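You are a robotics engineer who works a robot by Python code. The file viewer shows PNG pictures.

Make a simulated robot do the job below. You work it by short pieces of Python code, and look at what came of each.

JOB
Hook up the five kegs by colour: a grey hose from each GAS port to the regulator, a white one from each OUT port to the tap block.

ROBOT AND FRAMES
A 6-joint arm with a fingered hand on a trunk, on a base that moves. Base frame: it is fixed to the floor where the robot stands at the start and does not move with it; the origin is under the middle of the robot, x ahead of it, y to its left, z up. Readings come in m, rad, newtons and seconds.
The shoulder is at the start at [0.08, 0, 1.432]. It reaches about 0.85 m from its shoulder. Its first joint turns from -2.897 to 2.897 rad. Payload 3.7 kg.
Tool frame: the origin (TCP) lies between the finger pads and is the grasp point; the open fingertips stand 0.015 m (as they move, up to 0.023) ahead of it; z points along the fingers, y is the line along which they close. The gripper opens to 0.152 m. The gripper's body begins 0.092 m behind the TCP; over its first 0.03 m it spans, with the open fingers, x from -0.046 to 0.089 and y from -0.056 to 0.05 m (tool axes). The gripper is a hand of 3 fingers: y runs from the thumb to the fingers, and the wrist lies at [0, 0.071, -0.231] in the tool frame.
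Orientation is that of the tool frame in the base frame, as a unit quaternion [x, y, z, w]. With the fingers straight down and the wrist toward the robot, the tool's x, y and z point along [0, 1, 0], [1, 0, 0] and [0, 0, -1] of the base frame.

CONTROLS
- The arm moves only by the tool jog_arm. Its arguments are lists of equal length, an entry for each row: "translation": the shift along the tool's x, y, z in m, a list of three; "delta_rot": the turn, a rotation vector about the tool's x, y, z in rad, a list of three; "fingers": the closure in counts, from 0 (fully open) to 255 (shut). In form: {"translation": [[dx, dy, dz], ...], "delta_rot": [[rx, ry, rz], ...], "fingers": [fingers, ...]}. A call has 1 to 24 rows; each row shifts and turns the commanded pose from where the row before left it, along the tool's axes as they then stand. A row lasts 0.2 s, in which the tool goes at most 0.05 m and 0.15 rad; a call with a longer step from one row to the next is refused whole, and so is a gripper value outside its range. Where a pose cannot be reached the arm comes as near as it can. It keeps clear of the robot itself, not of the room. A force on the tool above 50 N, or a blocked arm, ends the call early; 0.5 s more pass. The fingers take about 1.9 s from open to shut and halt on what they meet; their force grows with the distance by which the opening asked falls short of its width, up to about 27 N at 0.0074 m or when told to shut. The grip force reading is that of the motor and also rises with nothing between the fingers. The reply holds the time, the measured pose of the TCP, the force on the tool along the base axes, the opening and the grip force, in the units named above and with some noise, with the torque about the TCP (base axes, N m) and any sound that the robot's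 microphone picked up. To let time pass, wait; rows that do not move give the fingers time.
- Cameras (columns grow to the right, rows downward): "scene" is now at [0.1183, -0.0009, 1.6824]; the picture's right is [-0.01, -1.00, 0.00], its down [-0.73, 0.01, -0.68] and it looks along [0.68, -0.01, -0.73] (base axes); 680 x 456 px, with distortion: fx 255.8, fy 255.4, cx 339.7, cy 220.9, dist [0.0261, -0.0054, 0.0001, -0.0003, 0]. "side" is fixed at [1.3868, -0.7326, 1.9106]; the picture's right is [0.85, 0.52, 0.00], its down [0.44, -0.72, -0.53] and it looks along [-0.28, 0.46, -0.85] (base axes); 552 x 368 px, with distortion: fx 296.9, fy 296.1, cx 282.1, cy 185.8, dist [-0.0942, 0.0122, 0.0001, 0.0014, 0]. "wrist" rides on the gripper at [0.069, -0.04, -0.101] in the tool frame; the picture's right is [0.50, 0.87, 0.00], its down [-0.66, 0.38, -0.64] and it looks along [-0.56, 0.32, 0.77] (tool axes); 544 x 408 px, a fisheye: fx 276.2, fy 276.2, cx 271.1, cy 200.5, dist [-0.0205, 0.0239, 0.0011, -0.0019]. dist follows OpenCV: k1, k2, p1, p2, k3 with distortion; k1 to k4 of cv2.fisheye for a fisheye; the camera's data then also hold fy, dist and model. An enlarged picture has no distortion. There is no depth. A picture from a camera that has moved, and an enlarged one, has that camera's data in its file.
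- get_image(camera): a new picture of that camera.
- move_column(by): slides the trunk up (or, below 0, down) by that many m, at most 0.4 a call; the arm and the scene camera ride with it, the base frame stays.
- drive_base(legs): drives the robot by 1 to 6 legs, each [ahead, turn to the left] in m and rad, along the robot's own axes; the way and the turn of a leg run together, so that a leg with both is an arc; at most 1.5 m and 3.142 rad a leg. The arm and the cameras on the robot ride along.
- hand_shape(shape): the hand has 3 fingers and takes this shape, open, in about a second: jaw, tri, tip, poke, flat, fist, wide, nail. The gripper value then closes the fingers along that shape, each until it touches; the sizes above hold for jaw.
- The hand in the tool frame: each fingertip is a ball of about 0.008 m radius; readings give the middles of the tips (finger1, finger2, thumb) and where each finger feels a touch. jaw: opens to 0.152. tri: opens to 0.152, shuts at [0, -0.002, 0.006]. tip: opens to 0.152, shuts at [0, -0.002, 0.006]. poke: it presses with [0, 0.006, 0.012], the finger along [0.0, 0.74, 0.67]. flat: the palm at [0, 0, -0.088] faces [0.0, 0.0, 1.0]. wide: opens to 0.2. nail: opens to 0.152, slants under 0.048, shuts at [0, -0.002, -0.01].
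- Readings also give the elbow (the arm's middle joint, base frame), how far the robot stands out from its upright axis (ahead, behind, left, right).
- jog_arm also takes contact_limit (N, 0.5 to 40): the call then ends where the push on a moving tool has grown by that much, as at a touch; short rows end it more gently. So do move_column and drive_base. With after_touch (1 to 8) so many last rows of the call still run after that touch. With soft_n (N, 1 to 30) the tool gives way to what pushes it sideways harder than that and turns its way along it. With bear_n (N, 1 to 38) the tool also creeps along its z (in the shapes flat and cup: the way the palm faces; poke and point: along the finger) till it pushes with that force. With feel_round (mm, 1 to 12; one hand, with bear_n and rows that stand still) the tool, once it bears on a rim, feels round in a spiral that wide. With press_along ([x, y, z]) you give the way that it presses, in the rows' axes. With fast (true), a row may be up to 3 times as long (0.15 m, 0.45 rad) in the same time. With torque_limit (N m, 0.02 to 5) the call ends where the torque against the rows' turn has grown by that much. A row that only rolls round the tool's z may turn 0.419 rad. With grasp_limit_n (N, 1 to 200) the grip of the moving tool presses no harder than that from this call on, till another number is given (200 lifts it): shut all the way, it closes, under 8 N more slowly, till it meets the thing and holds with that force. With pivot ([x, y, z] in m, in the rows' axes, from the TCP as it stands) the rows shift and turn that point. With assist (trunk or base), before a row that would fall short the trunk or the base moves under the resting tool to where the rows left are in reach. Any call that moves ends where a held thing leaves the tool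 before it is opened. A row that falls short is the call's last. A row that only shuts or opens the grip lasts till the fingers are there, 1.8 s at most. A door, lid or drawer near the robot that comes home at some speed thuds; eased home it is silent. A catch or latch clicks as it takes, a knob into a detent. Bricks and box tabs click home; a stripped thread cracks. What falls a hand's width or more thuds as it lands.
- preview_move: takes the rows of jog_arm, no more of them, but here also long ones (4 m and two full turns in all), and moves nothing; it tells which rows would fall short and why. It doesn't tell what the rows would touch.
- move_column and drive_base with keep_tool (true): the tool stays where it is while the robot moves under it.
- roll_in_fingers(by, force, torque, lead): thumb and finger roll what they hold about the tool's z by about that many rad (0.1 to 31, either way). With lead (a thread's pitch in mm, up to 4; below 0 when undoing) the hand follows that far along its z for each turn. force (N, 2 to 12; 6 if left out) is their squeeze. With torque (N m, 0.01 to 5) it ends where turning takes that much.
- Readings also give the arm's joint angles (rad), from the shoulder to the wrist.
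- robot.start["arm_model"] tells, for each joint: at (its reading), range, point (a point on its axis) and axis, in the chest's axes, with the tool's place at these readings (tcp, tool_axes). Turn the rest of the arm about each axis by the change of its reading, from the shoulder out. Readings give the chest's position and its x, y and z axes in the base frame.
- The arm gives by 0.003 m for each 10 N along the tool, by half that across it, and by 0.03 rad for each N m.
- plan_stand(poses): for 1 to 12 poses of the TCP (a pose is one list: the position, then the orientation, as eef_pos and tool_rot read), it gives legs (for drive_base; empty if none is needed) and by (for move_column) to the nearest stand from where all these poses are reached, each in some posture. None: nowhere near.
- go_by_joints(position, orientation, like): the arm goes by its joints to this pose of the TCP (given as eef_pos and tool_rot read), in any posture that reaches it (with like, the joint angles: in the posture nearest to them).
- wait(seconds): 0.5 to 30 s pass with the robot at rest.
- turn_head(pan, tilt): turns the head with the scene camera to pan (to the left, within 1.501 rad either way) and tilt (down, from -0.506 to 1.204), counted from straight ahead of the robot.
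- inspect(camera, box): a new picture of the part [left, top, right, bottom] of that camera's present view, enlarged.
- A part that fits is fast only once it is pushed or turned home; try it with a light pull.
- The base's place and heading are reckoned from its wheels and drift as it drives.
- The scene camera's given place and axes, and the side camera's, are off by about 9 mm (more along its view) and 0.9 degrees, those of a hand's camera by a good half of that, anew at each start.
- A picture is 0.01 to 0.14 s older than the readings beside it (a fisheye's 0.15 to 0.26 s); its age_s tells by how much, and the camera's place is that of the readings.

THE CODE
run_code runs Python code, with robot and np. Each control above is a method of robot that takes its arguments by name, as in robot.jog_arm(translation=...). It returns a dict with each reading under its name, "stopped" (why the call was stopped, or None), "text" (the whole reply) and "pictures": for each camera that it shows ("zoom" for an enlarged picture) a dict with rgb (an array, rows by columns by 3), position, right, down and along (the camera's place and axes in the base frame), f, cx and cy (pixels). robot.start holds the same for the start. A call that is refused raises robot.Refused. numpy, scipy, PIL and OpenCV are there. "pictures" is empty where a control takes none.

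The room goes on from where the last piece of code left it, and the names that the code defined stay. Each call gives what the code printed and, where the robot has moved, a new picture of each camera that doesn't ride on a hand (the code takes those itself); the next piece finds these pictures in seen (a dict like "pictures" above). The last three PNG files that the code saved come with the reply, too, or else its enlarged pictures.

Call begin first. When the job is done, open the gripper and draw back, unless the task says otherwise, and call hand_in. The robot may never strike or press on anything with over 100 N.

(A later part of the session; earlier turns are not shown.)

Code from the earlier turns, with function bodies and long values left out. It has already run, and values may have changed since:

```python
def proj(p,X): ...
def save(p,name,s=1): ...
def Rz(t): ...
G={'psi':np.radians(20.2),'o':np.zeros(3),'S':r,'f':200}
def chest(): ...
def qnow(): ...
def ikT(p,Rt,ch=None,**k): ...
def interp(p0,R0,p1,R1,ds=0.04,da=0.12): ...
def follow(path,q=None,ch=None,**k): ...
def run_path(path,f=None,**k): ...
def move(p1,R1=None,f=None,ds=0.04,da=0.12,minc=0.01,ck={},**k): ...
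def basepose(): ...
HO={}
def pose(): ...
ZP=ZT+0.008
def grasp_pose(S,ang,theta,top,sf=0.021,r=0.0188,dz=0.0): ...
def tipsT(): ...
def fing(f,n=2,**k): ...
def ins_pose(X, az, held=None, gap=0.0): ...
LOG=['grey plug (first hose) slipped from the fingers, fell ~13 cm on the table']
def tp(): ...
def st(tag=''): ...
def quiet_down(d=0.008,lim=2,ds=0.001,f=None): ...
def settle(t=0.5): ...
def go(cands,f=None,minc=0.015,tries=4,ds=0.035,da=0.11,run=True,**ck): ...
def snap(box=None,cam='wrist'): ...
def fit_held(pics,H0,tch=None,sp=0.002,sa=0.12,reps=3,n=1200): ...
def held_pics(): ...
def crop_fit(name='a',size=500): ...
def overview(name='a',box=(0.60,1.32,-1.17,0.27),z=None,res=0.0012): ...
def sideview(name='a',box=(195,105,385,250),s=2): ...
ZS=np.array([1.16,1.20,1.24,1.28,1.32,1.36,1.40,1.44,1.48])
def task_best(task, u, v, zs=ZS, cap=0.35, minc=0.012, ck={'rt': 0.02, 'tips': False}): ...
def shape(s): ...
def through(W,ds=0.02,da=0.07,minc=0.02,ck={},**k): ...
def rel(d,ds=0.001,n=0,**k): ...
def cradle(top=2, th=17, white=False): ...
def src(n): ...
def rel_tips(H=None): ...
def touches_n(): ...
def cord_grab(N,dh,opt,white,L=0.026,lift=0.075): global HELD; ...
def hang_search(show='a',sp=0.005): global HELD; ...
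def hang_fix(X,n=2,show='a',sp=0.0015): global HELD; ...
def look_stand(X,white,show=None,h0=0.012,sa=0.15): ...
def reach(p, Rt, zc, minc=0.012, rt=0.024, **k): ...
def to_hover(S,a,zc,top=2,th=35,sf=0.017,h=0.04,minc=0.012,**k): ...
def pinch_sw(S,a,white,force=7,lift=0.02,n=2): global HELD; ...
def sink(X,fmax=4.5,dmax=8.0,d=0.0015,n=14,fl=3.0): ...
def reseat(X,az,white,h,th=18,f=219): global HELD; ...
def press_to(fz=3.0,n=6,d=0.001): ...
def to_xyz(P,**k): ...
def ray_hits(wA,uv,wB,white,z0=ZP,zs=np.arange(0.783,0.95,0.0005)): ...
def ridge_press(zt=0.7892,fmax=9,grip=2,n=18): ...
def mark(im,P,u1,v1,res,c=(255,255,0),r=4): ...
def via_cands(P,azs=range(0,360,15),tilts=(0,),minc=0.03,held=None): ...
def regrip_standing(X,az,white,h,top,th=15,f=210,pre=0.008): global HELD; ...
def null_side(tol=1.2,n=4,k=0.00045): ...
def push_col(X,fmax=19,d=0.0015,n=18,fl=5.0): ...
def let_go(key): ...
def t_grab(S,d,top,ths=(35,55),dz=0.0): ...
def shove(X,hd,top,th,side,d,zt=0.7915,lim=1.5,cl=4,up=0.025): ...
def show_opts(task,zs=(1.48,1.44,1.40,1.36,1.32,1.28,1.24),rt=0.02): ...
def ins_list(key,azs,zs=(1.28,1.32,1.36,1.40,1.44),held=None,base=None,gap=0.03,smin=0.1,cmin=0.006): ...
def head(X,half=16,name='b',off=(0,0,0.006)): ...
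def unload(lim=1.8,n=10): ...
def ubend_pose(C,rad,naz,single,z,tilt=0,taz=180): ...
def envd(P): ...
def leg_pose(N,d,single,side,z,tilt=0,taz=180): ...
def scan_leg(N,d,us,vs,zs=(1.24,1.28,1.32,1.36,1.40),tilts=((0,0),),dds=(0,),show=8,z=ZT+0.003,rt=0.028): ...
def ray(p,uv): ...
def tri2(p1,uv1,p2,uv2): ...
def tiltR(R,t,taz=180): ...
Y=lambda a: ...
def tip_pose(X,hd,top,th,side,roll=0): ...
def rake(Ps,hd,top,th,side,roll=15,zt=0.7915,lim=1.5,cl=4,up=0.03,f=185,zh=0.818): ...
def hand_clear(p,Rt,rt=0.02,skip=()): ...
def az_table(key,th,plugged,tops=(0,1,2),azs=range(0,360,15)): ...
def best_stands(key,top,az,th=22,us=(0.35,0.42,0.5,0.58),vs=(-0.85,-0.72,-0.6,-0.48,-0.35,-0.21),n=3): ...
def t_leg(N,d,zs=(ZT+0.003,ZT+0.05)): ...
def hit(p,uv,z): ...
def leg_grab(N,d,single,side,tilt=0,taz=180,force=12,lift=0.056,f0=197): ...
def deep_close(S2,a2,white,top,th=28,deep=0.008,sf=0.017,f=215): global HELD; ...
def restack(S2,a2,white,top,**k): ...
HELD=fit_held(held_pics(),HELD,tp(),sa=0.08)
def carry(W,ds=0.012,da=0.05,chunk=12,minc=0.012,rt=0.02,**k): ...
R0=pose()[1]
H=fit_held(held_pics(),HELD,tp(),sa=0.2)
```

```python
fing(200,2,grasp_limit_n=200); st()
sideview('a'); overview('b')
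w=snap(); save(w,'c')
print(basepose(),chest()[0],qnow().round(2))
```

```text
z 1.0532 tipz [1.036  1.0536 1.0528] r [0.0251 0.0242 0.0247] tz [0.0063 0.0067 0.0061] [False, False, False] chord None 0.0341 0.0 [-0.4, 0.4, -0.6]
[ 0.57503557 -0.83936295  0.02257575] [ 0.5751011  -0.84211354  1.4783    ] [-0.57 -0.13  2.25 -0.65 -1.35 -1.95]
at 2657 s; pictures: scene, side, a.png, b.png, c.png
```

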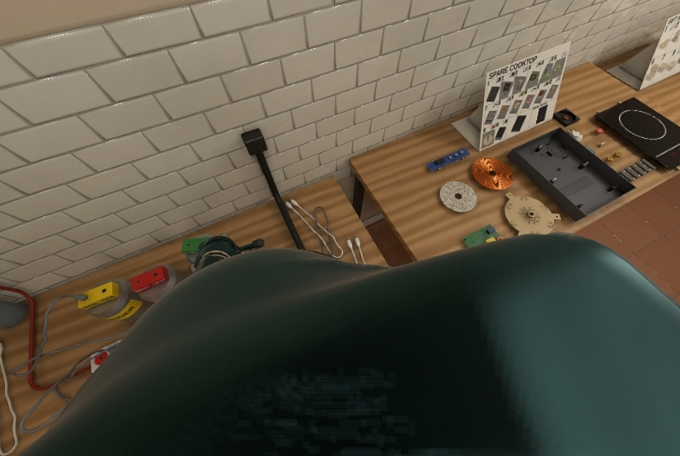

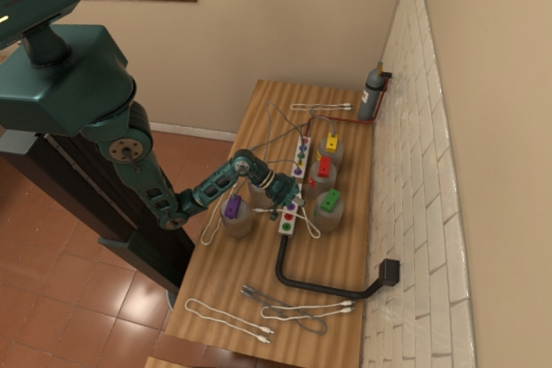

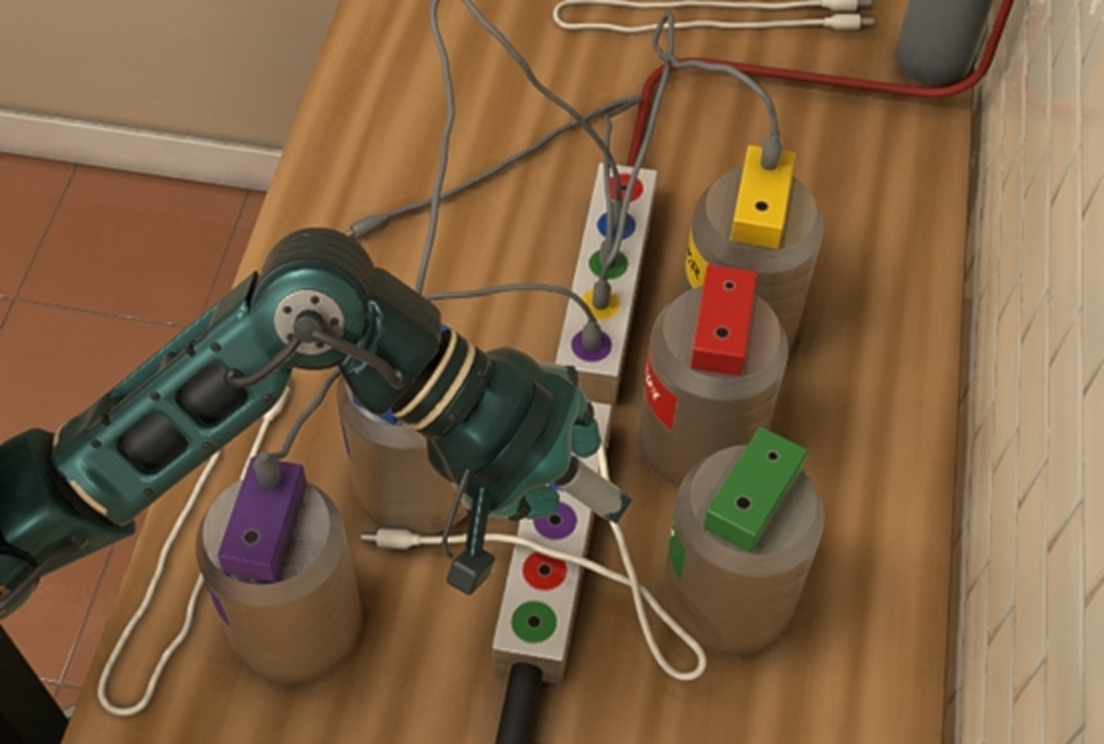

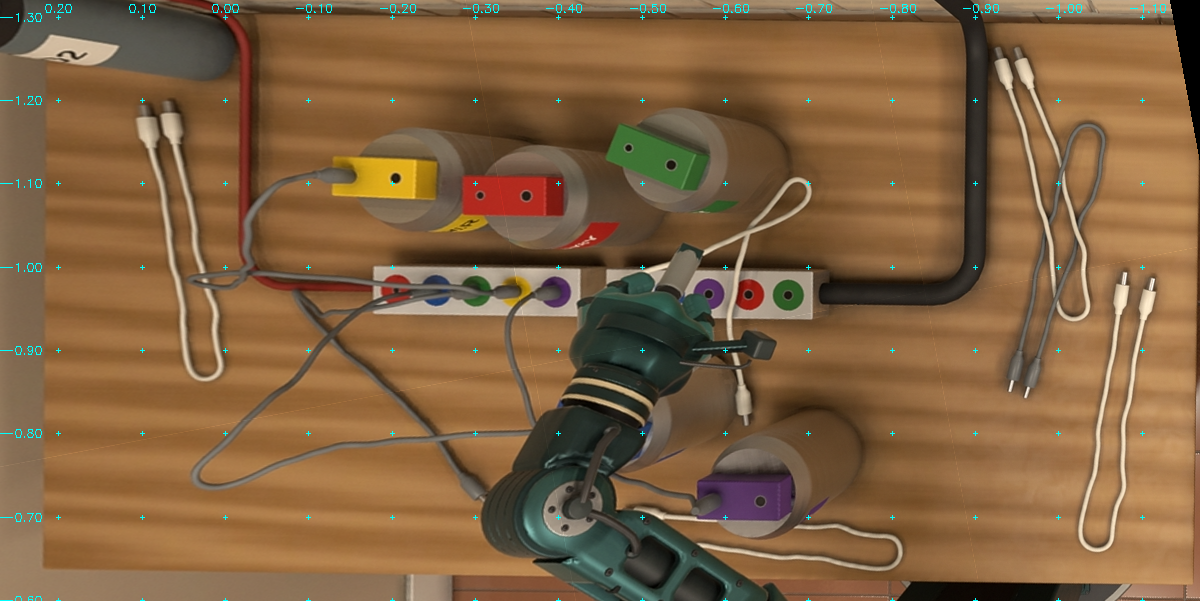

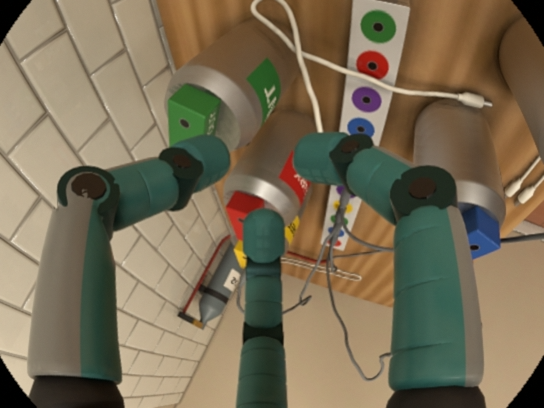

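```python
w=snap([230,0,530,200]); save(w,'a'); s=snap([245,190,335,250],'side'); save(s,'b'); G['w1']=w; G['s1']=s
print(w['rgb'].shape,s['rgb'].shape); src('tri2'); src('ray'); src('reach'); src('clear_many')
```

```text
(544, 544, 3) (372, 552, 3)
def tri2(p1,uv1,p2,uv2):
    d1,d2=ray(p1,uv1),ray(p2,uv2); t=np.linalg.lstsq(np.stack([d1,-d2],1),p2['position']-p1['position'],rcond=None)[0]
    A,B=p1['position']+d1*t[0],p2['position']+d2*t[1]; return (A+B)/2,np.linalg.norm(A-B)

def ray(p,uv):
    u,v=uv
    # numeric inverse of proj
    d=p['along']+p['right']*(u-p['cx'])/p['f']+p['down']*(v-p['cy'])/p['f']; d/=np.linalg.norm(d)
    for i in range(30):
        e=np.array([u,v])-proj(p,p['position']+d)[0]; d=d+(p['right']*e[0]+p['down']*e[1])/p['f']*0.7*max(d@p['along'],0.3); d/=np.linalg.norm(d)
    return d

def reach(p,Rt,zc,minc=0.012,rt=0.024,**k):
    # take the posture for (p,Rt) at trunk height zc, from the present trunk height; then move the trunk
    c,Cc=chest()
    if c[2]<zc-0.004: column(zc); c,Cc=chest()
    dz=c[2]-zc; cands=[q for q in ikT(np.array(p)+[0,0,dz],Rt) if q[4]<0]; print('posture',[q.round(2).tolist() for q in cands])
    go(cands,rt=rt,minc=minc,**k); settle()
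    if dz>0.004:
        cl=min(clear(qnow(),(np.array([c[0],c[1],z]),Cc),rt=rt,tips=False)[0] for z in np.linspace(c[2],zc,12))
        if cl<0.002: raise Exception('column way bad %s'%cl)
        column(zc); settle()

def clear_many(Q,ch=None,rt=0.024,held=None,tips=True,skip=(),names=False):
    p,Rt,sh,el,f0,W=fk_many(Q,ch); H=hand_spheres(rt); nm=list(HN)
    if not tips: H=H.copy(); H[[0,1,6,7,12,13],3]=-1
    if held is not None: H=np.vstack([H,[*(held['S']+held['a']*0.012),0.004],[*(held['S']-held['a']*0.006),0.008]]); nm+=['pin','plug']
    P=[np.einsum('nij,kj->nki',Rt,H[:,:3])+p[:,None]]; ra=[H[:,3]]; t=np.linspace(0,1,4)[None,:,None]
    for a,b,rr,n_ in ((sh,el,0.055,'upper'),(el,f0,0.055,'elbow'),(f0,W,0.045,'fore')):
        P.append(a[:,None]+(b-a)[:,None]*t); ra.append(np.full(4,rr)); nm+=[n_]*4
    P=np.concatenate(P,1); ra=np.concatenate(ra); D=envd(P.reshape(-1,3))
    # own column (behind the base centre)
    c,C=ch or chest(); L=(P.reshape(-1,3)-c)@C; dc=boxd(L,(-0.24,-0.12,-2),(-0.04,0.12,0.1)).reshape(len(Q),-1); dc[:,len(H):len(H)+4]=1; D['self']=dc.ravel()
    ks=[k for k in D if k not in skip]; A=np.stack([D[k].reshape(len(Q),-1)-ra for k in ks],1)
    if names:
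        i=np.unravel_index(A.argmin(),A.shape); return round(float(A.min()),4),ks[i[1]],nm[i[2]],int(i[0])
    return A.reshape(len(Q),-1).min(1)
at 2657 s; pictures: a.png, b.png
```

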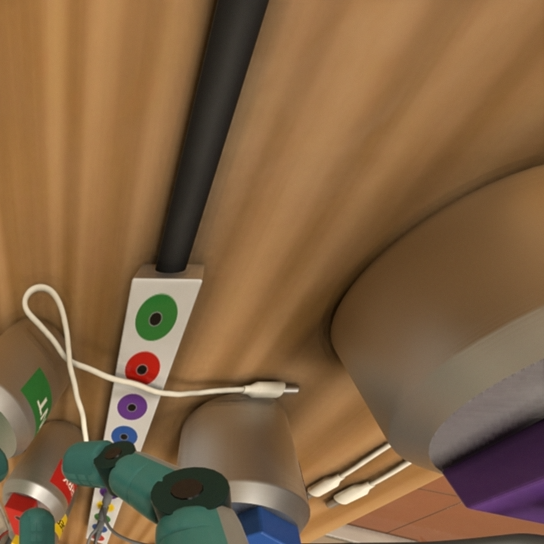

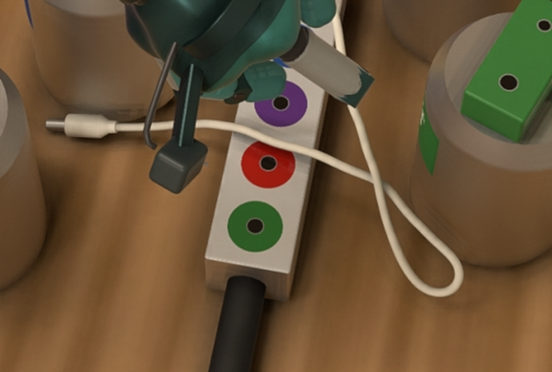

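```python
def dens(P,n=20):
    P=np.array(P,float); return np.vstack([np.linspace(P[i],P[i+1],n,endpoint=False) for i in range(len(P)-1)]+[P[-1:]])
def tri_poly(p1,A,p2,B,n=10):
    Bd=dens(B,n); out=[]
    for uv in A:
        c=[tri2(p1,uv,p2,b) for b in Bd]; e=np.array([x[1] for x in c])
        loc=[i for i in range(len(e)) if e[i]<0.004 and (i==0 or e[i]<=e[i-1]) and (i==len(e)-1 or e[i]<=e[i+1])]
        print(uv,[(c[i][0].round(3).tolist(),round(e[i]*1000,1)) for i in loc if 0.775<c[i][0][2]<1.3])
w,s=G['w1'],G['s1']
tri_poly(w,[(298,390),(286,389),(245,390),(200,393),(165,393),(140,386),(110,379),(70,360),(45,333),(27,302)],s,[(46,127),(66,126),(115,127),(200,123),(240,130),(280,143),(330,160),(380,182),(420,228),(455,265)])
print()
tri_poly(w,[(40,286),(60,305),(70,360),(78,400),(85,440)],s,[(460,280),(440,293),(415,283),(398,255),(378,182),(355,110),(340,50),(340,10)])
for uv in [(46,127),(66,126),(115,127)]: print(hit(s,uv,ZP).round(3))
for uv in [(298,390),(286,389),(245,390)]: print(hit(w,uv,ZP).round(3))
```

```text
(298, 390) [([0.833, -0.651, 0.839], np.float64(0.0)), ([1.025, -0.854, 1.263], np.float64(0.2))]
(286, 389) [([0.826, -0.631, 0.8], np.float64(0.1)), ([1.025, -0.86, 1.275], np.float64(0.2))]
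(245, 390) [([0.861, -0.628, 0.805], np.float64(0.2))]
(200, 393) [([0.9, -0.614, 0.795], np.float64(0.4))]
(165, 393) [([0.941, -0.632, 0.84], np.float64(0.5))]
(140, 386) [([0.968, -0.634, 0.837], np.float64(0.2))]
(110, 379) [([0.996, -0.66, 0.879], np.float64(0.1))]
(70, 360) [([0.93, -0.82, 1.194], np.float64(0.3)), ([1.048, -0.659, 0.847], np.float64(0.8))]
(45, 333) [([0.936, -0.801, 1.161], np.float64(0.7)), ([1.071, -0.688, 0.859], np.float64(0.5))]
(27, 302) [([0.942, -0.791, 1.145], np.float64(0.2))]

(40, 286) [([1.085, -0.718, 0.834], np.float64(0.1)), ([1.073, -0.724, 0.859], np.float64(0.3))]
(60, 305) [([1.069, -0.7, 0.82], np.float64(0.1))]
(70, 360) [([1.044, -0.664, 0.86], np.float64(1.3))]
(78, 400) [([1.026, -0.635, 0.882], np.float64(1.5))]
(85, 440) [([1.009, -0.603, 0.906], np.float64(0.1))]
[ 0.811 -0.629  0.788]
[ 0.825 -0.625  0.788]
[ 0.858 -0.62   0.788]
[ 0.811 -0.626  0.788]
[ 0.821 -0.626  0.788]
[ 0.856 -0.62   0.788]
at 2657 s; pictures: none, as the robot has not moved
```

```python
def pick_table(S,base,hds,tops=(0,2),th=35,dz=0.0):
    for top in tops:
        row=[]
        for d in hds:
            p,Rt=grasp_pose([S[0],S[1],ZP],np.radians(d),np.radians(th),top,dz=dz)
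            r=task_best([(d,[(p,Rt),(p+[0,0,0.04],Rt)])],base[0],base[1],minc=0.004,ck={'rt':0.02,'tips':False,'skip':('table',)})
            row.append('%d:%s'%(d,'-' if r[0]<0.02 else '%.2f@%.2f'%(r[0],r[2])))
        print('top',top,' '.join(row))
print(ZS)
for base in [(0.575,-0.84),(0.45,-0.84)]:
    print(base); pick_table((0.86,-0.96),base,range(90,300,15)); pick_table((0.83,-0.84),base,range(90,300,15))
G['target']='Yo'
for top in (0,2):
    print('top',top); ins_list('Yo',range(120,300,15),zs=(1.36,1.40,1.44,1.48),held=cradle(top,20,True),base=(0.575,-0.84))
```

```text
[1.16 1.2  1.24 1.28 1.32 1.36 1.4  1.44 1.48]
(0.575, -0.84)
top 0 90:- 105:- 120:- 135:- 150:- 165:0.07@1.36 180:0.18@1.40 195:0.26@1.40 210:0.24@1.44 225:0.15@1.44 240:0.16@1.48 255:- 270:- 285:-
top 2 90:- 105:- 120:- 135:- 150:- 165:- 180:- 195:- 210:- 225:- 240:- 255:- 270:- 285:-
top 0 90:0.08@1.48 105:- 120:- 135:0.07@1.44 150:- 165:- 180:- 195:0.12@1.44 210:0.23@1.44 225:0.34@1.44 240:- 255:- 270:- 285:-
top 2 90:- 105:- 120:- 135:- 150:- 165:- 180:- 195:- 210:- 225:- 240:- 255:- 270:- 285:-
(0.45, -0.84)
top 0 90:- 105:- 120:- 135:- 150:- 165:- 180:- 195:0.17@1.28 210:0.10@1.32 225:- 240:- 255:- 270:- 285:-
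top 2 90:- 105:- 120:- 135:- 150:- 165:- 180:- 195:- 210:- 225:- 240:- 255:- 270:- 285:-
top 0 90:- 105:- 120:- 135:- 150:- 165:- 180:- 195:0.02@1.32 210:- 225:- 240:- 255:- 270:- 285:-
top 2 90:- 105:- 120:- 135:- 150:- 165:- 180:- 195:- 210:- 225:- 240:- 255:- 270:- 285:-
top 0
210 (0.26, 1.36, (0.016, 'plugYg', 'f2m'), [-0.99, 0.96, 0.83, -0.86, -1.45, -1.56])
210 (0.16, 1.4, (0.016, 'plugYg', 'f2m'), [-0.99, 0.96, 0.68, -0.88, -1.35, -1.44])
225 (0.42, 1.36, (0.0229, 'plugYg', 'f2m'), [-0.94, 0.85, 1.06, -0.72, -1.32, -1.86])
225 (0.35, 1.4, (0.0229, 'plugYg', 'f2m'), [-0.94, 0.83, 0.95, -0.74, -1.23, -1.77])
240 (0.51, 1.36, (0.027, 'kegR', 'f1m'), [-0.88, 0.79, 1.18, -0.51, -1.2, -2.15])
240 (0.44, 1.4, (0.027, 'kegR', 'f1m'), [-0.88, 0.76, 1.08, -0.54, -1.09, -2.08])
255 (0.52, 1.36, (0.0251, 'kegR', 'f1m'), [-0.82, 0.77, 1.21, -0.26, -1.1, -2.46])
255 (0.47, 1.4, (0.0251, 'kegR', 'f1m'), [-0.82, 0.74, 1.12, -0.27, -0.98, -2.42])
270 (0.2, 1.4, (0.0246, 'kegR', 'f1m'), [-0.75, 0.76, 1.08, 0.04, -0.93, -2.8])
270 (0.2, 1.36, (0.0246, 'kegR', 'f1m'), [-0.75, 0.79, 1.17, 0.03, -1.05, -2.8])
top 2
at 2657 s; pictures: none, as the robot has not moved
```

```python
G['target']=None
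N=np.array([0.966,-0.634,0.835]); b=basepose()
res=scan_leg(N,178,[b[0]],[b[1]],zs=(1.32,1.36,1.40,1.44,1.48),tilts=((0,0),(12,270),(12,180),(12,225)),z=0.8303+0.012,show=12)
print(envd(np.array([[0.966,-0.634,0.85]])).keys())
```

```text
(0.8, 2, -1, 0, 12, 225, np.float64(0.5750355733752566), np.float64(-0.8393629537381516), 1.48, 0.64, (0.0331, 'blocks', 'f2m'), [-0.35, 0.02, 1.37, 0.86, -1.06, 1.59])
(0.8, 2, -1, 0, 12, 180, np.float64(0.5750355733752566), np.float64(-0.8393629537381516), 1.48, 0.68, (0.0263, 'kegB', 'palm'), [-0.47, 0.01, 1.42, 0.63, -0.98, 1.76])
(0.8, 1, -1, 0, 12, 270, np.float64(0.5750355733752566), np.float64(-0.8393629537381516), 1.48, 0.65, (0.0307, 'blocks', 'tm'), [-0.65, 0.08, 1.37, -0.55, -1.13, -1.71])
(0.8, 1, -1, 0, 12, 225, np.float64(0.5750355733752566), np.float64(-0.8393629537381516), 1.48, 0.65, (0.0313, 'plugPg', 'fore'), [-0.76, 0.04, 1.38, -0.75, -1.13, -1.51])
(0.8, 1, -1, 0, 0, 0, np.float64(0.5750355733752566), np.float64(-0.8393629537381516), 1.48, 0.54, (0.0358, 'blocks', 'f2m'), [-0.76, 0.18, 1.23, -0.71, -1.29, -1.65])
(0.75, 1, -1, 0, 12, 180, np.float64(0.5750355733752566), np.float64(-0.8393629537381516), 1.48, 0.57, (0.018, 'plugBg', 'wrist'), [-0.87, 0.09, 1.27, -0.91, -1.25, -1.42])
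(0.68, 2, -1, 0, 12, 270, np.float64(0.5750355733752566), np.float64(-0.8393629537381516), 1.48, 0.55, (0.0153, 'kegG', 'cam'), [-0.27, 0.11, 1.24, 0.94, -1.2, 1.59])
(0.66, 2, -1, 0, 0, 0, np.float64(0.5750355733752566), np.float64(-0.8393629537381516), 1.48, 0.58, (0.0144, 'kegG', 'cam'), [-0.41, 0.14, 1.28, 0.68, -1.17, 1.82])
(0.62, 1, 1, 0, 12, 270, np.float64(0.5750355733752566), np.float64(-0.8393629537381516), 1.48, 0.12, (0.0209, 'kegB', 'tk1'), [-0.32, 0.36, 0.91, 0.7, -1.71, 0.75])
(0.61, 2, 1, 0, 12, 270, np.float64(0.5750355733752566), np.float64(-0.8393629537381516), 1.48, 0.11, (0.0209, 'kegB', 'f1k1'), [-0.63, 0.31, 1.07, -0.38, -1.7, -0.9])
(0.53, 1, 1, 0, 12, 225, np.float64(0.5750355733752566), np.float64(-0.8393629537381516), 1.48, 0.19, (0.0133, 'kegB', 'tk1'), [-0.38, 0.23, 1.14, 0.62, -1.64, 0.83])
(0.5, 1, 1, 0, 0, 0, np.float64(0.5750355733752566), np.float64(-0.8393629537381516), 1.48, 0.11, (0.0154, 'kegB', 'tk1'), [-0.43, 0.41, 0.88, 0.57, -1.7, 0.94])
dict_keys(['table', 'back', 'left', 'table2', 'blocks', 'co2', 'red', 'black', 'box', 'kegY', 'kegR', 'kegG', 'kegB', 'kegP', 'plugregP', 'plugtapY', 'plugBg', 'plugYg', 'plugPg', 'plugregG', 'plugregB', 'plugregY'])
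at 2657 s; pictures: none, as the robot has not moved
```

```python
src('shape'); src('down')
shape('nail'); fing(197)
p,Rt=leg_pose(N,178,1,-1,0.885)
c=[q for q in ikT(p+[0,0,0.12],Rt) if q[4]<0]; print(c)
go(c,rt=0.03); move(p,Rt,ds=0.015,minc=0.005,ck={'rt':0.028},contact_limit=4); settle(); st()
save(snap([120,40,420,340]),'a'); save(snap([245,190,335,250],'side'),'b'); print(tipsT().round(3))
```

```text
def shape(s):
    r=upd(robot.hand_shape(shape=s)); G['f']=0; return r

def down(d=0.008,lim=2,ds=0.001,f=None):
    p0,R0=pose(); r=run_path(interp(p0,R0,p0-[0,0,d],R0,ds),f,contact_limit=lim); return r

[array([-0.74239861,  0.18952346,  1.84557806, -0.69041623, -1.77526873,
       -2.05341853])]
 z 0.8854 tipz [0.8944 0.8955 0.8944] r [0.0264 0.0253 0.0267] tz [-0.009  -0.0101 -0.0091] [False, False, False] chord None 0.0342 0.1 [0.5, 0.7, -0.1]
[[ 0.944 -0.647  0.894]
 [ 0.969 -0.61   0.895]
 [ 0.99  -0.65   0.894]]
at 2668 s; pictures: scene, side, a.png, b.png
```

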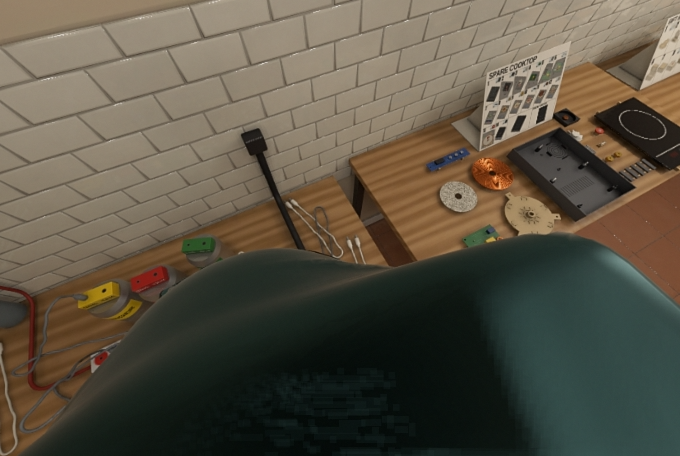

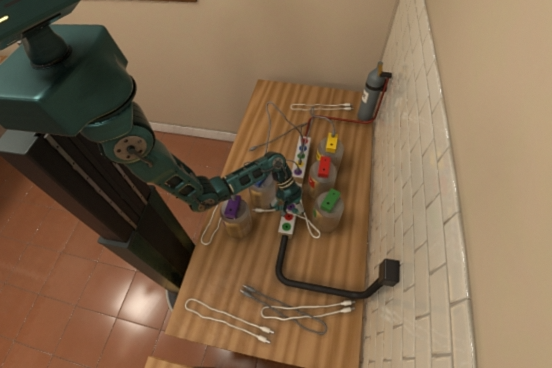

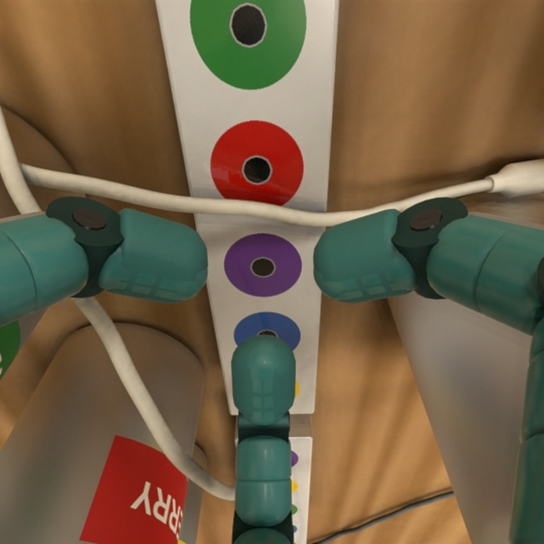

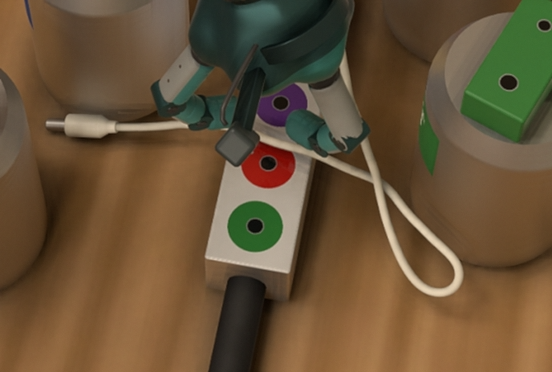

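```python
rel([0.002,0.002,-0.04],0.008,contact_limit=3); settle(); st()
quiet_down(0.022,2.0,0.002); st('down'); a=snap([150,60,390,300])
fing(255,6,grasp_limit_n=12,bear_n=2); st('shut'); b_=snap([150,60,390,300])
rel([0,0,0.04],0.008,n=2); st('lifted')
save(np.hstack([a['rgb'],b_['rgb'],snap([150,60,390,300])['rgb']]),'a'); save(snap([245,190,335,250],'side'),'b')
```

```text
z 0.8444 tipz [0.8532 0.8547 0.8534] r [0.0264 0.0253 0.0267] tz [-0.009  -0.0101 -0.0091] [False, False, False] chord None 0.0342 0.0 [-1.1, 0.2, -0.5]
down z 0.8328 tipz [0.8416 0.843  0.8431] r [0.0264 0.0253 0.0246] tz [-0.009  -0.0101 -0.0103] [False, False, False] chord None 0.0341 0.0 [-0.5, -0.1, 0.5]
shut z 0.8348 tipz [0.8433 0.8437 0.8437] r [0.007  0.0057 0.0061] tz [-0.0086 -0.0089 -0.0089] [False, False, False] chord None 0.0002 11.7 [-0.1, 0.2, 1.2]
lifted z 0.8741 tipz [0.8827 0.8831 0.883 ] r [0.007  0.0057 0.0061] tz [-0.0086 -0.0089 -0.0089] [False, False, False] chord None 0.0002 12.2 [-0.1, 0.6, 0.1]
at 2678 s; pictures: scene, side, a.png, b.png
```

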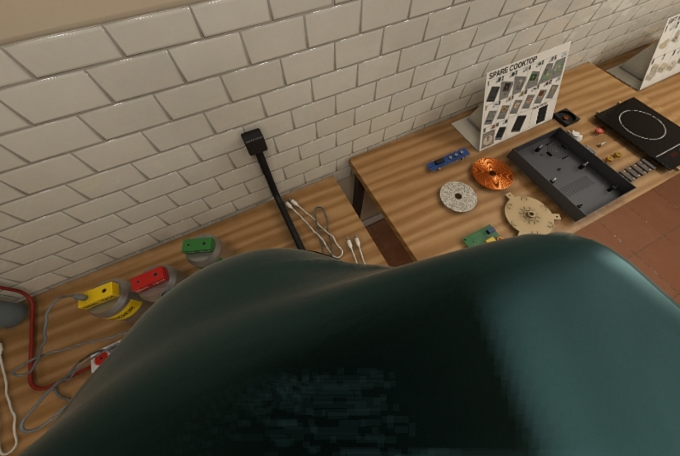

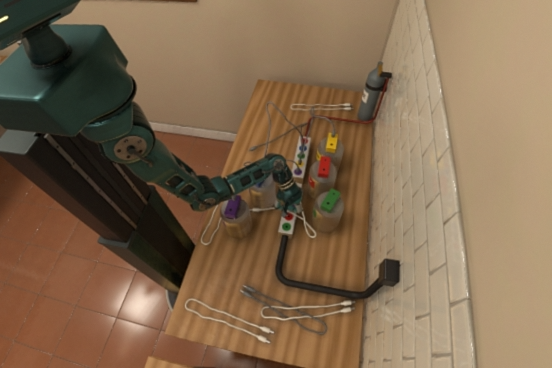

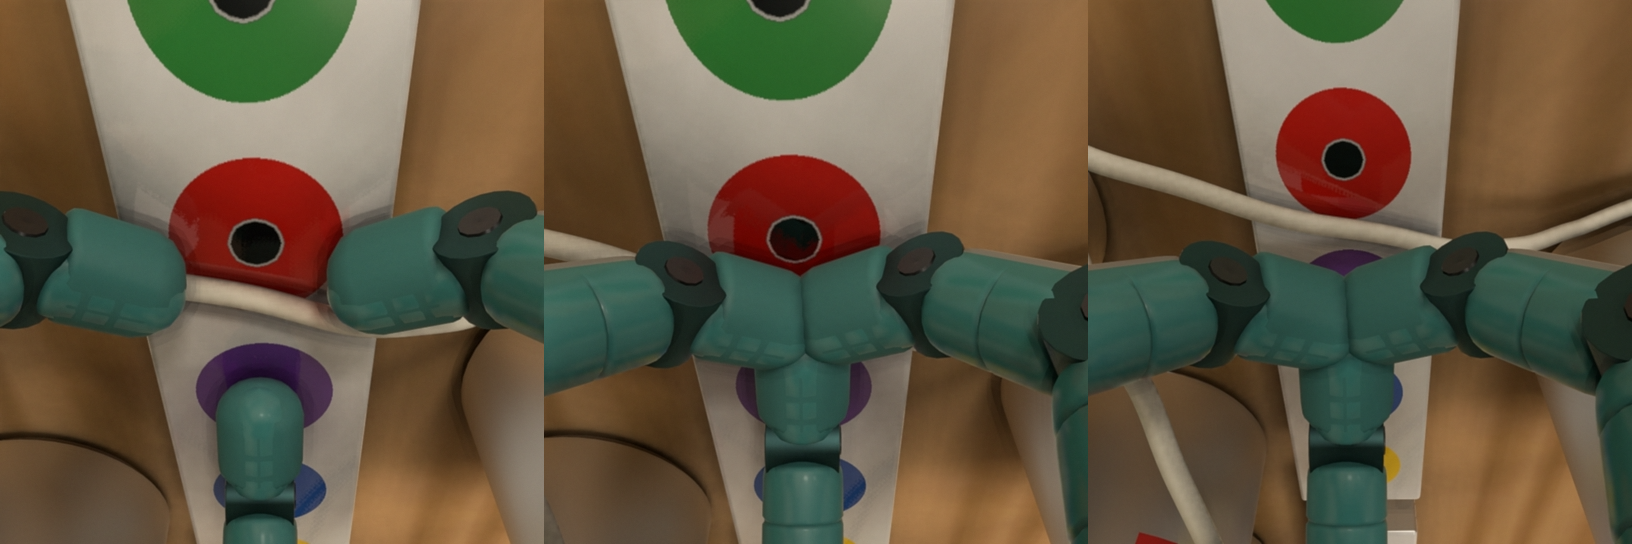

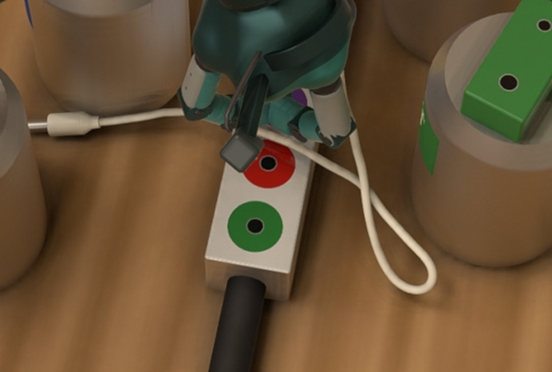

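```python
fing(205); settle()
w=snap([150,60,390,300]); save(w,'a')
for uv in [(0,150),(100,188),(200,222),(300,238),(400,250),(540,200)]: print(uv,hit(w,uv,0.833).round(4))
print(tipsT().round(4))
for k in ['tapP','tapR']: print(k,HO[k], proj(w,HO[k]))
```

```text
(0, 150) [ 1.0358 -0.6556  0.833 ]
(100, 188) [ 1.0127 -0.6442  0.833 ]
(200, 222) [ 0.9871 -0.633   0.833 ]
(300, 238) [ 0.9589 -0.6268  0.833 ]
(400, 250) [ 0.9297 -0.6216  0.833 ]
(540, 200) [ 0.8933 -0.6363  0.833 ]
[[ 0.9491 -0.6435  0.884 ]
 [ 0.9704 -0.6094  0.884 ]
 [ 0.9887 -0.6446  0.8844]]
tapP [ 0.97060576 -0.60222152  0.83029133] [[264.1141878  300.92672487]]
tapR [ 0.97101156 -0.64831708  0.83027715] [[253.64326387 163.80872042]]
at 2682 s; pictures: scene, side, a.png
```

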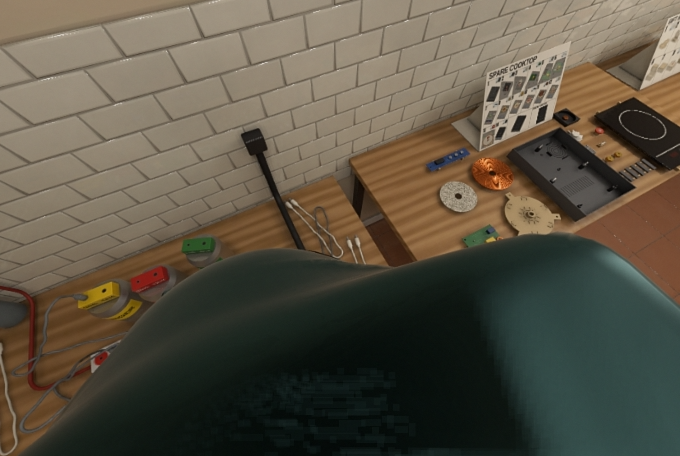

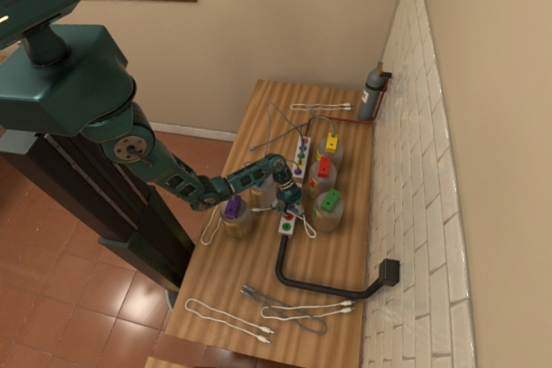

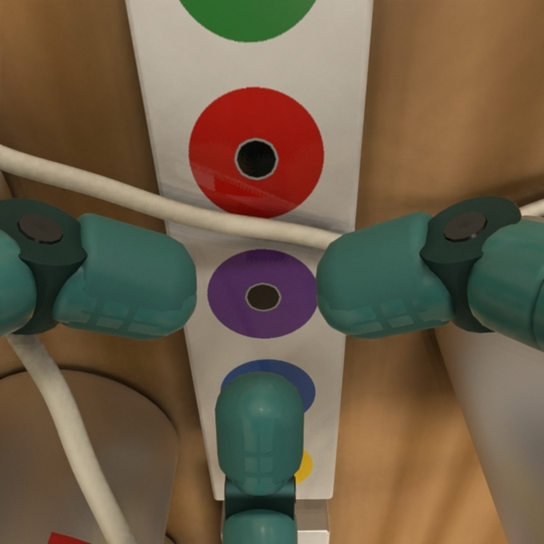

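```python
N=np.array([0.970,-0.6295,0.833]); p,Rt=leg_pose(N,162,1,-1,0.848); fing(203)
move(p,Rt,ds=0.008,minc=-0.003,ck={'rt':0.024,'tips':False},contact_limit=4); settle(); st(); print(tipsT().round(4))
quiet_down(0.022,3.0,0.002); st('down'); a=snap([150,60,390,300]); save(a,'a')
```

```text
z 0.849 tipz [0.8586 0.8587 0.8592] r [0.023  0.0241 0.0243] tz [-0.0097 -0.0097 -0.0101] [False, False, False] chord None 0.0303 0.1 [0.2, 0.2, -0.7]
[[ 0.947  -0.6367  0.8586]
 [ 0.9768 -0.6088  0.8587]
 [ 0.9858 -0.6497  0.8592]]
down z 0.8292 tipz [0.839  0.8389 0.8394] r [0.0238 0.0241 0.0243] tz [-0.0099 -0.0097 -0.0101] [False, False, True] chord None 0.0313 0.0 [1.0, 0.5, 0.0]
at 2688 s; pictures: scene, side, a.png
```

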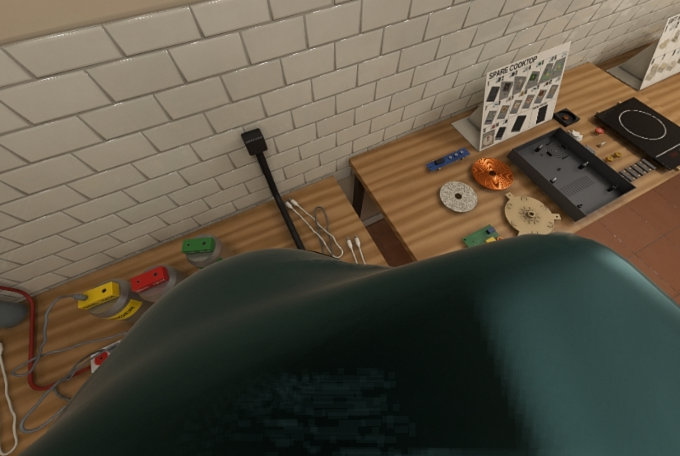

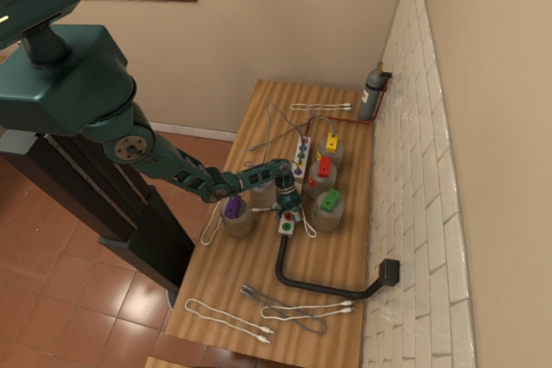

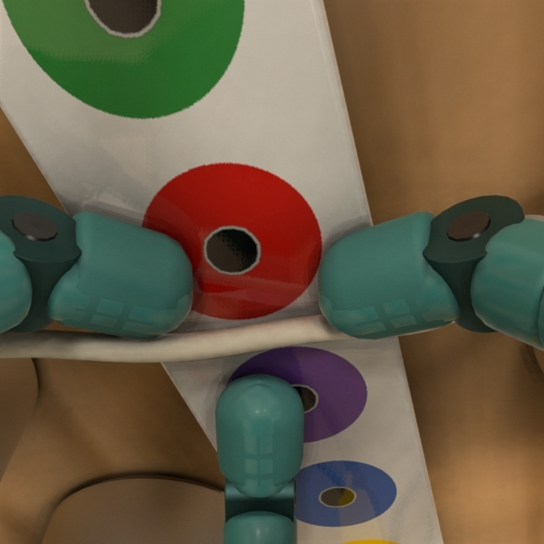

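```python
fing(255,6,grasp_limit_n=12,bear_n=3); st('shut'); b_=snap([150,60,390,300])
rel([0,0,0.04],0.008,n=2); st('lifted')
save(np.hstack([b_['rgb'],snap([150,60,390,300])['rgb']]),'a'); save(snap([245,190,335,250],'side'),'b')
```

```text
shut z 0.8287 tipz [0.8385 0.839  0.8381] r [0.0102 0.0108 0.0099] tz [-0.0099 -0.0103 -0.0094] [True, True, False] chord None 0.0038 11.9 [0.0, -0.8, 3.6]
lifted z 0.868 tipz [0.8779 0.8783 0.8775] r [0.0102 0.0108 0.0099] tz [-0.0099 -0.0103 -0.0094] [False, False, False] chord None 0.0036 12.0 [-0.4, 0.8, -0.9]
at 2692 s; pictures: scene, side, a.png, b.png
```

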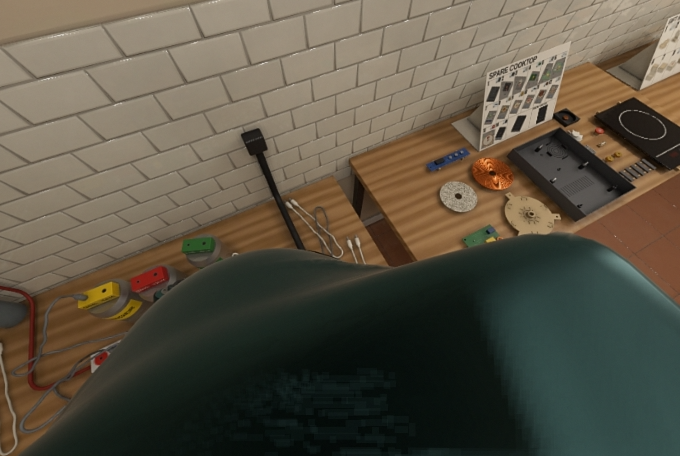

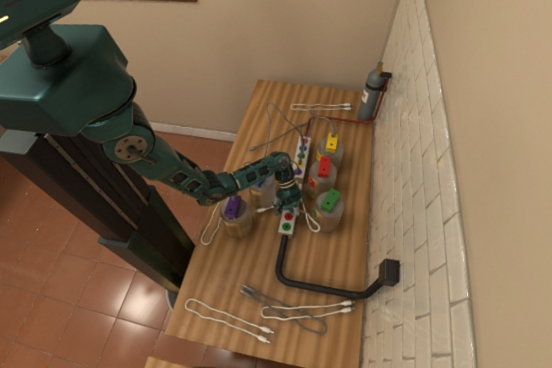

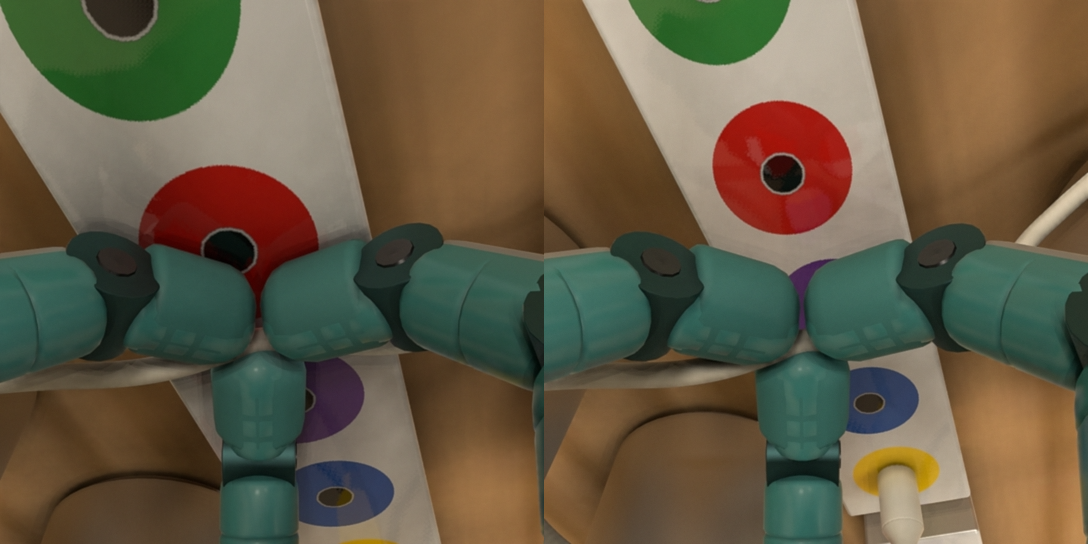

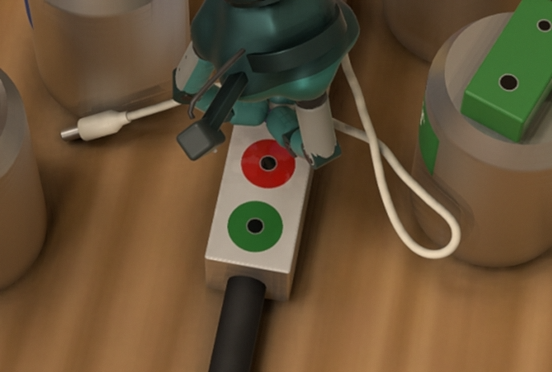

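```python
p,Rt=pose()
W=[(p+[0,0,0.05],Rt),([0.975,-0.72,0.92],Rz(np.radians(15))@Rt),([0.975,-0.84,0.915],Rz(np.radians(38))@Rt)]
r=through(W,ds=0.012,da=0.05,minc=0.004,ck={'rt':0.012},contact_limit=5); settle(); st()
sideview('a',(215,175,365,335),1); save(snap(),'b')
```

```text
z 0.9159 tipz [0.9244 0.9262 0.9253] r [0.0101 0.0108 0.0099] tz [-0.0086 -0.0103 -0.0094] [False, False, False] chord None 0.0031 11.9 [0.3, -0.2, -0.4]
at 2703 s; pictures: scene, side, a.png, b.png
```

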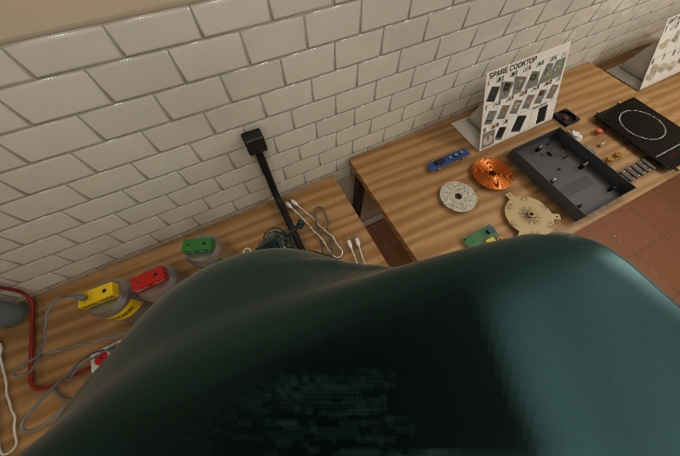

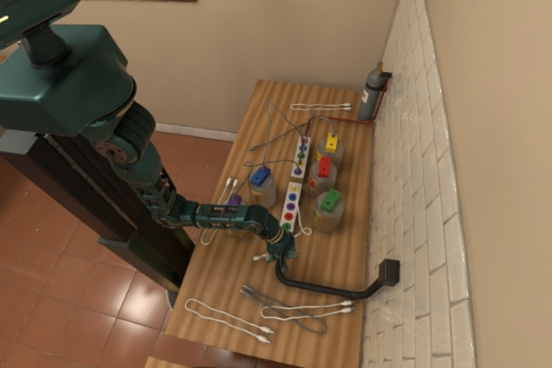

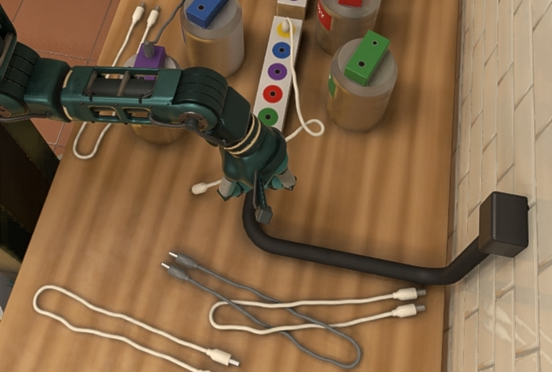

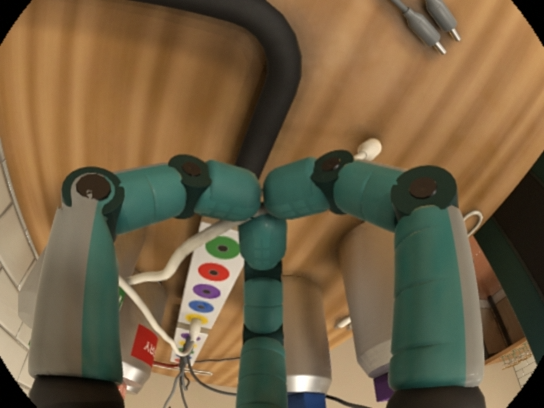

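```python
w=snap(); s=snap((215,175,365,335),'side'); print(tri2(w,(370,148),s,(198,189)))
p,Rt=pose(); R1=Rz(np.radians(8))@Rt
W=[([0.925,-0.885,0.915],R1),([0.925,-0.885,0.89],R1),([0.95,-0.872,0.855],R1),([0.965,-0.865,0.835],R1)]
r=through(W,ds=0.008,da=0.05,minc=0.002,ck={'rt':0.012,'tips':False},contact_limit=4); settle(); st()
sideview('a',(215,175,365,335),1); save(snap(),'b')
```

```text
(array([ 0.87406899, -0.83241977,  0.79690738]), np.float64(0.0008204316964403085))
Traceback (most recent call last):
  File "code367", line 4, in <module>
    r=through(W,ds=0.008,da=0.05,minc=0.002,ck={'rt':0.012,'tips':False},contact_limit=4); settle(); st()
  File "code84", line 8, in through
    if qs is None or wv[0]<minc: raise Exception('path bad %s'%(wv,))
                                 ^^^^^^^^^^^^^^^^^^^^^^^^^^^^^^^^^^^^
Exception: path bad ('limit', 2, array([ 0.05, -0.2 ,  1.93, -0.07, -1.04, -3.02]))
at 2703 s; pictures: 3795_zoom.png
```

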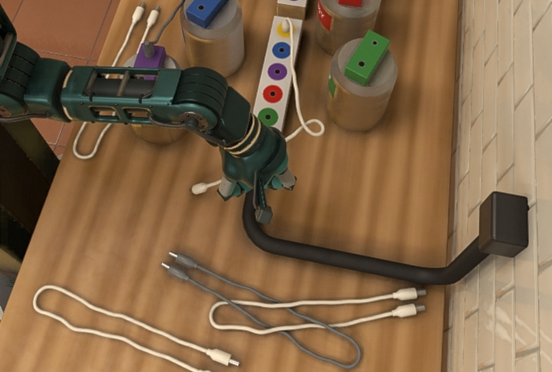

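```python
print(qnow().round(2))
p,Rt=pose(); R1=Rz(np.radians(-14))@Rt
W=[([0.955,-0.86,0.935],Rz(np.radians(-7))@Rt),([0.935,-0.895,0.935],R1),([0.935,-0.895,0.90],R1)]
r=through(W,ds=0.008,da=0.05,minc=0.002,ck={'rt':0.012,'tips':False},contact_limit=4); settle(); st(); print(qnow().round(2))
sideview('a',(215,215,335,305),1); save(snap(),'b')
```

```text
[-0.03 -0.15  1.89 -0.16 -1.06 -2.89]
 z 0.8992 tipz [0.9078 0.9095 0.9086] r [0.0101 0.0108 0.0099] tz [-0.0086 -0.0103 -0.0094] [False, False, False] chord None 0.0031 11.9 [-0.2, 1.1, 0.2]
[ 0.14 -0.24  1.92 -0.22 -1.   -2.79]
at 2708 s; pictures: scene, side, a.png, b.png
```

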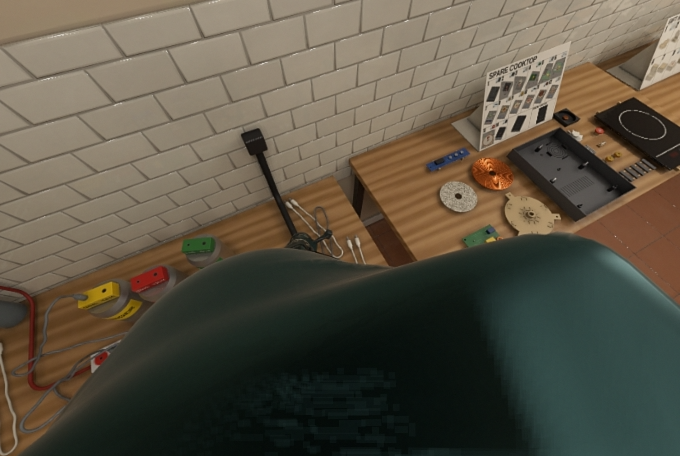

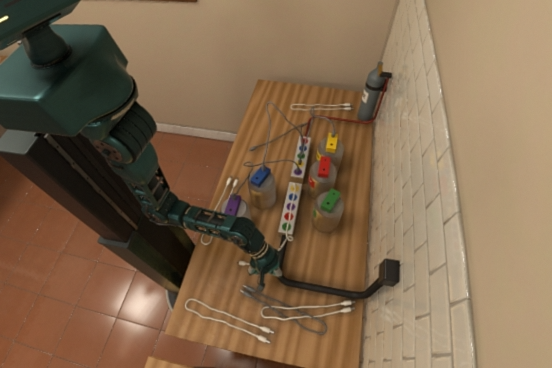

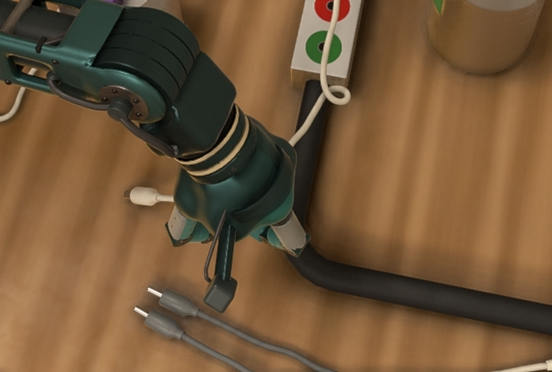

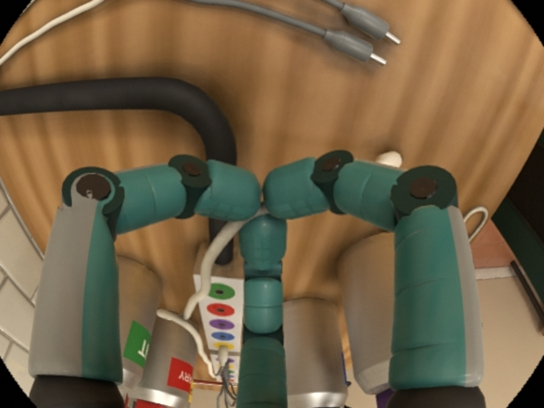

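```python
p,Rt=pose()
W=[([0.94,-0.885,0.86],Rt),([0.935,-0.875,0.815],Rt)]
r=through(W,ds=0.008,da=0.05,minc=-0.002,ck={'rt':0.012,'tips':False},contact_limit=4); settle(); st(); print(qnow().round(2))
a=snap((215,215,335,305),'side')
fing(215,3); fing(190,2); rel([0,0,0.05],0.008,n=2); st()
save(np.hstack([a['rgb'],snap((215,215,335,305),'side')['rgb']]),'a'); save(snap(),'b')
```

```text
z 0.8161 tipz [0.8247 0.8264 0.8255] r [0.0101 0.0108 0.0099] tz [-0.0086 -0.0103 -0.0094] [False, False, False] chord None 0.0031 11.7 [0.2, 0.4, -0.1]
[ 0.05 -0.2   1.56 -0.38 -0.73 -2.55]
 z 0.865 tipz [0.8752 0.8746 0.8748] r [0.0276 0.0277 0.0281] tz [-0.0103 -0.0096 -0.0098] [False, False, False] chord None 0.0372 0.2 [0.0, 0.5, 0.1]
at 2717 s; pictures: scene, side, a.png, b.png
```

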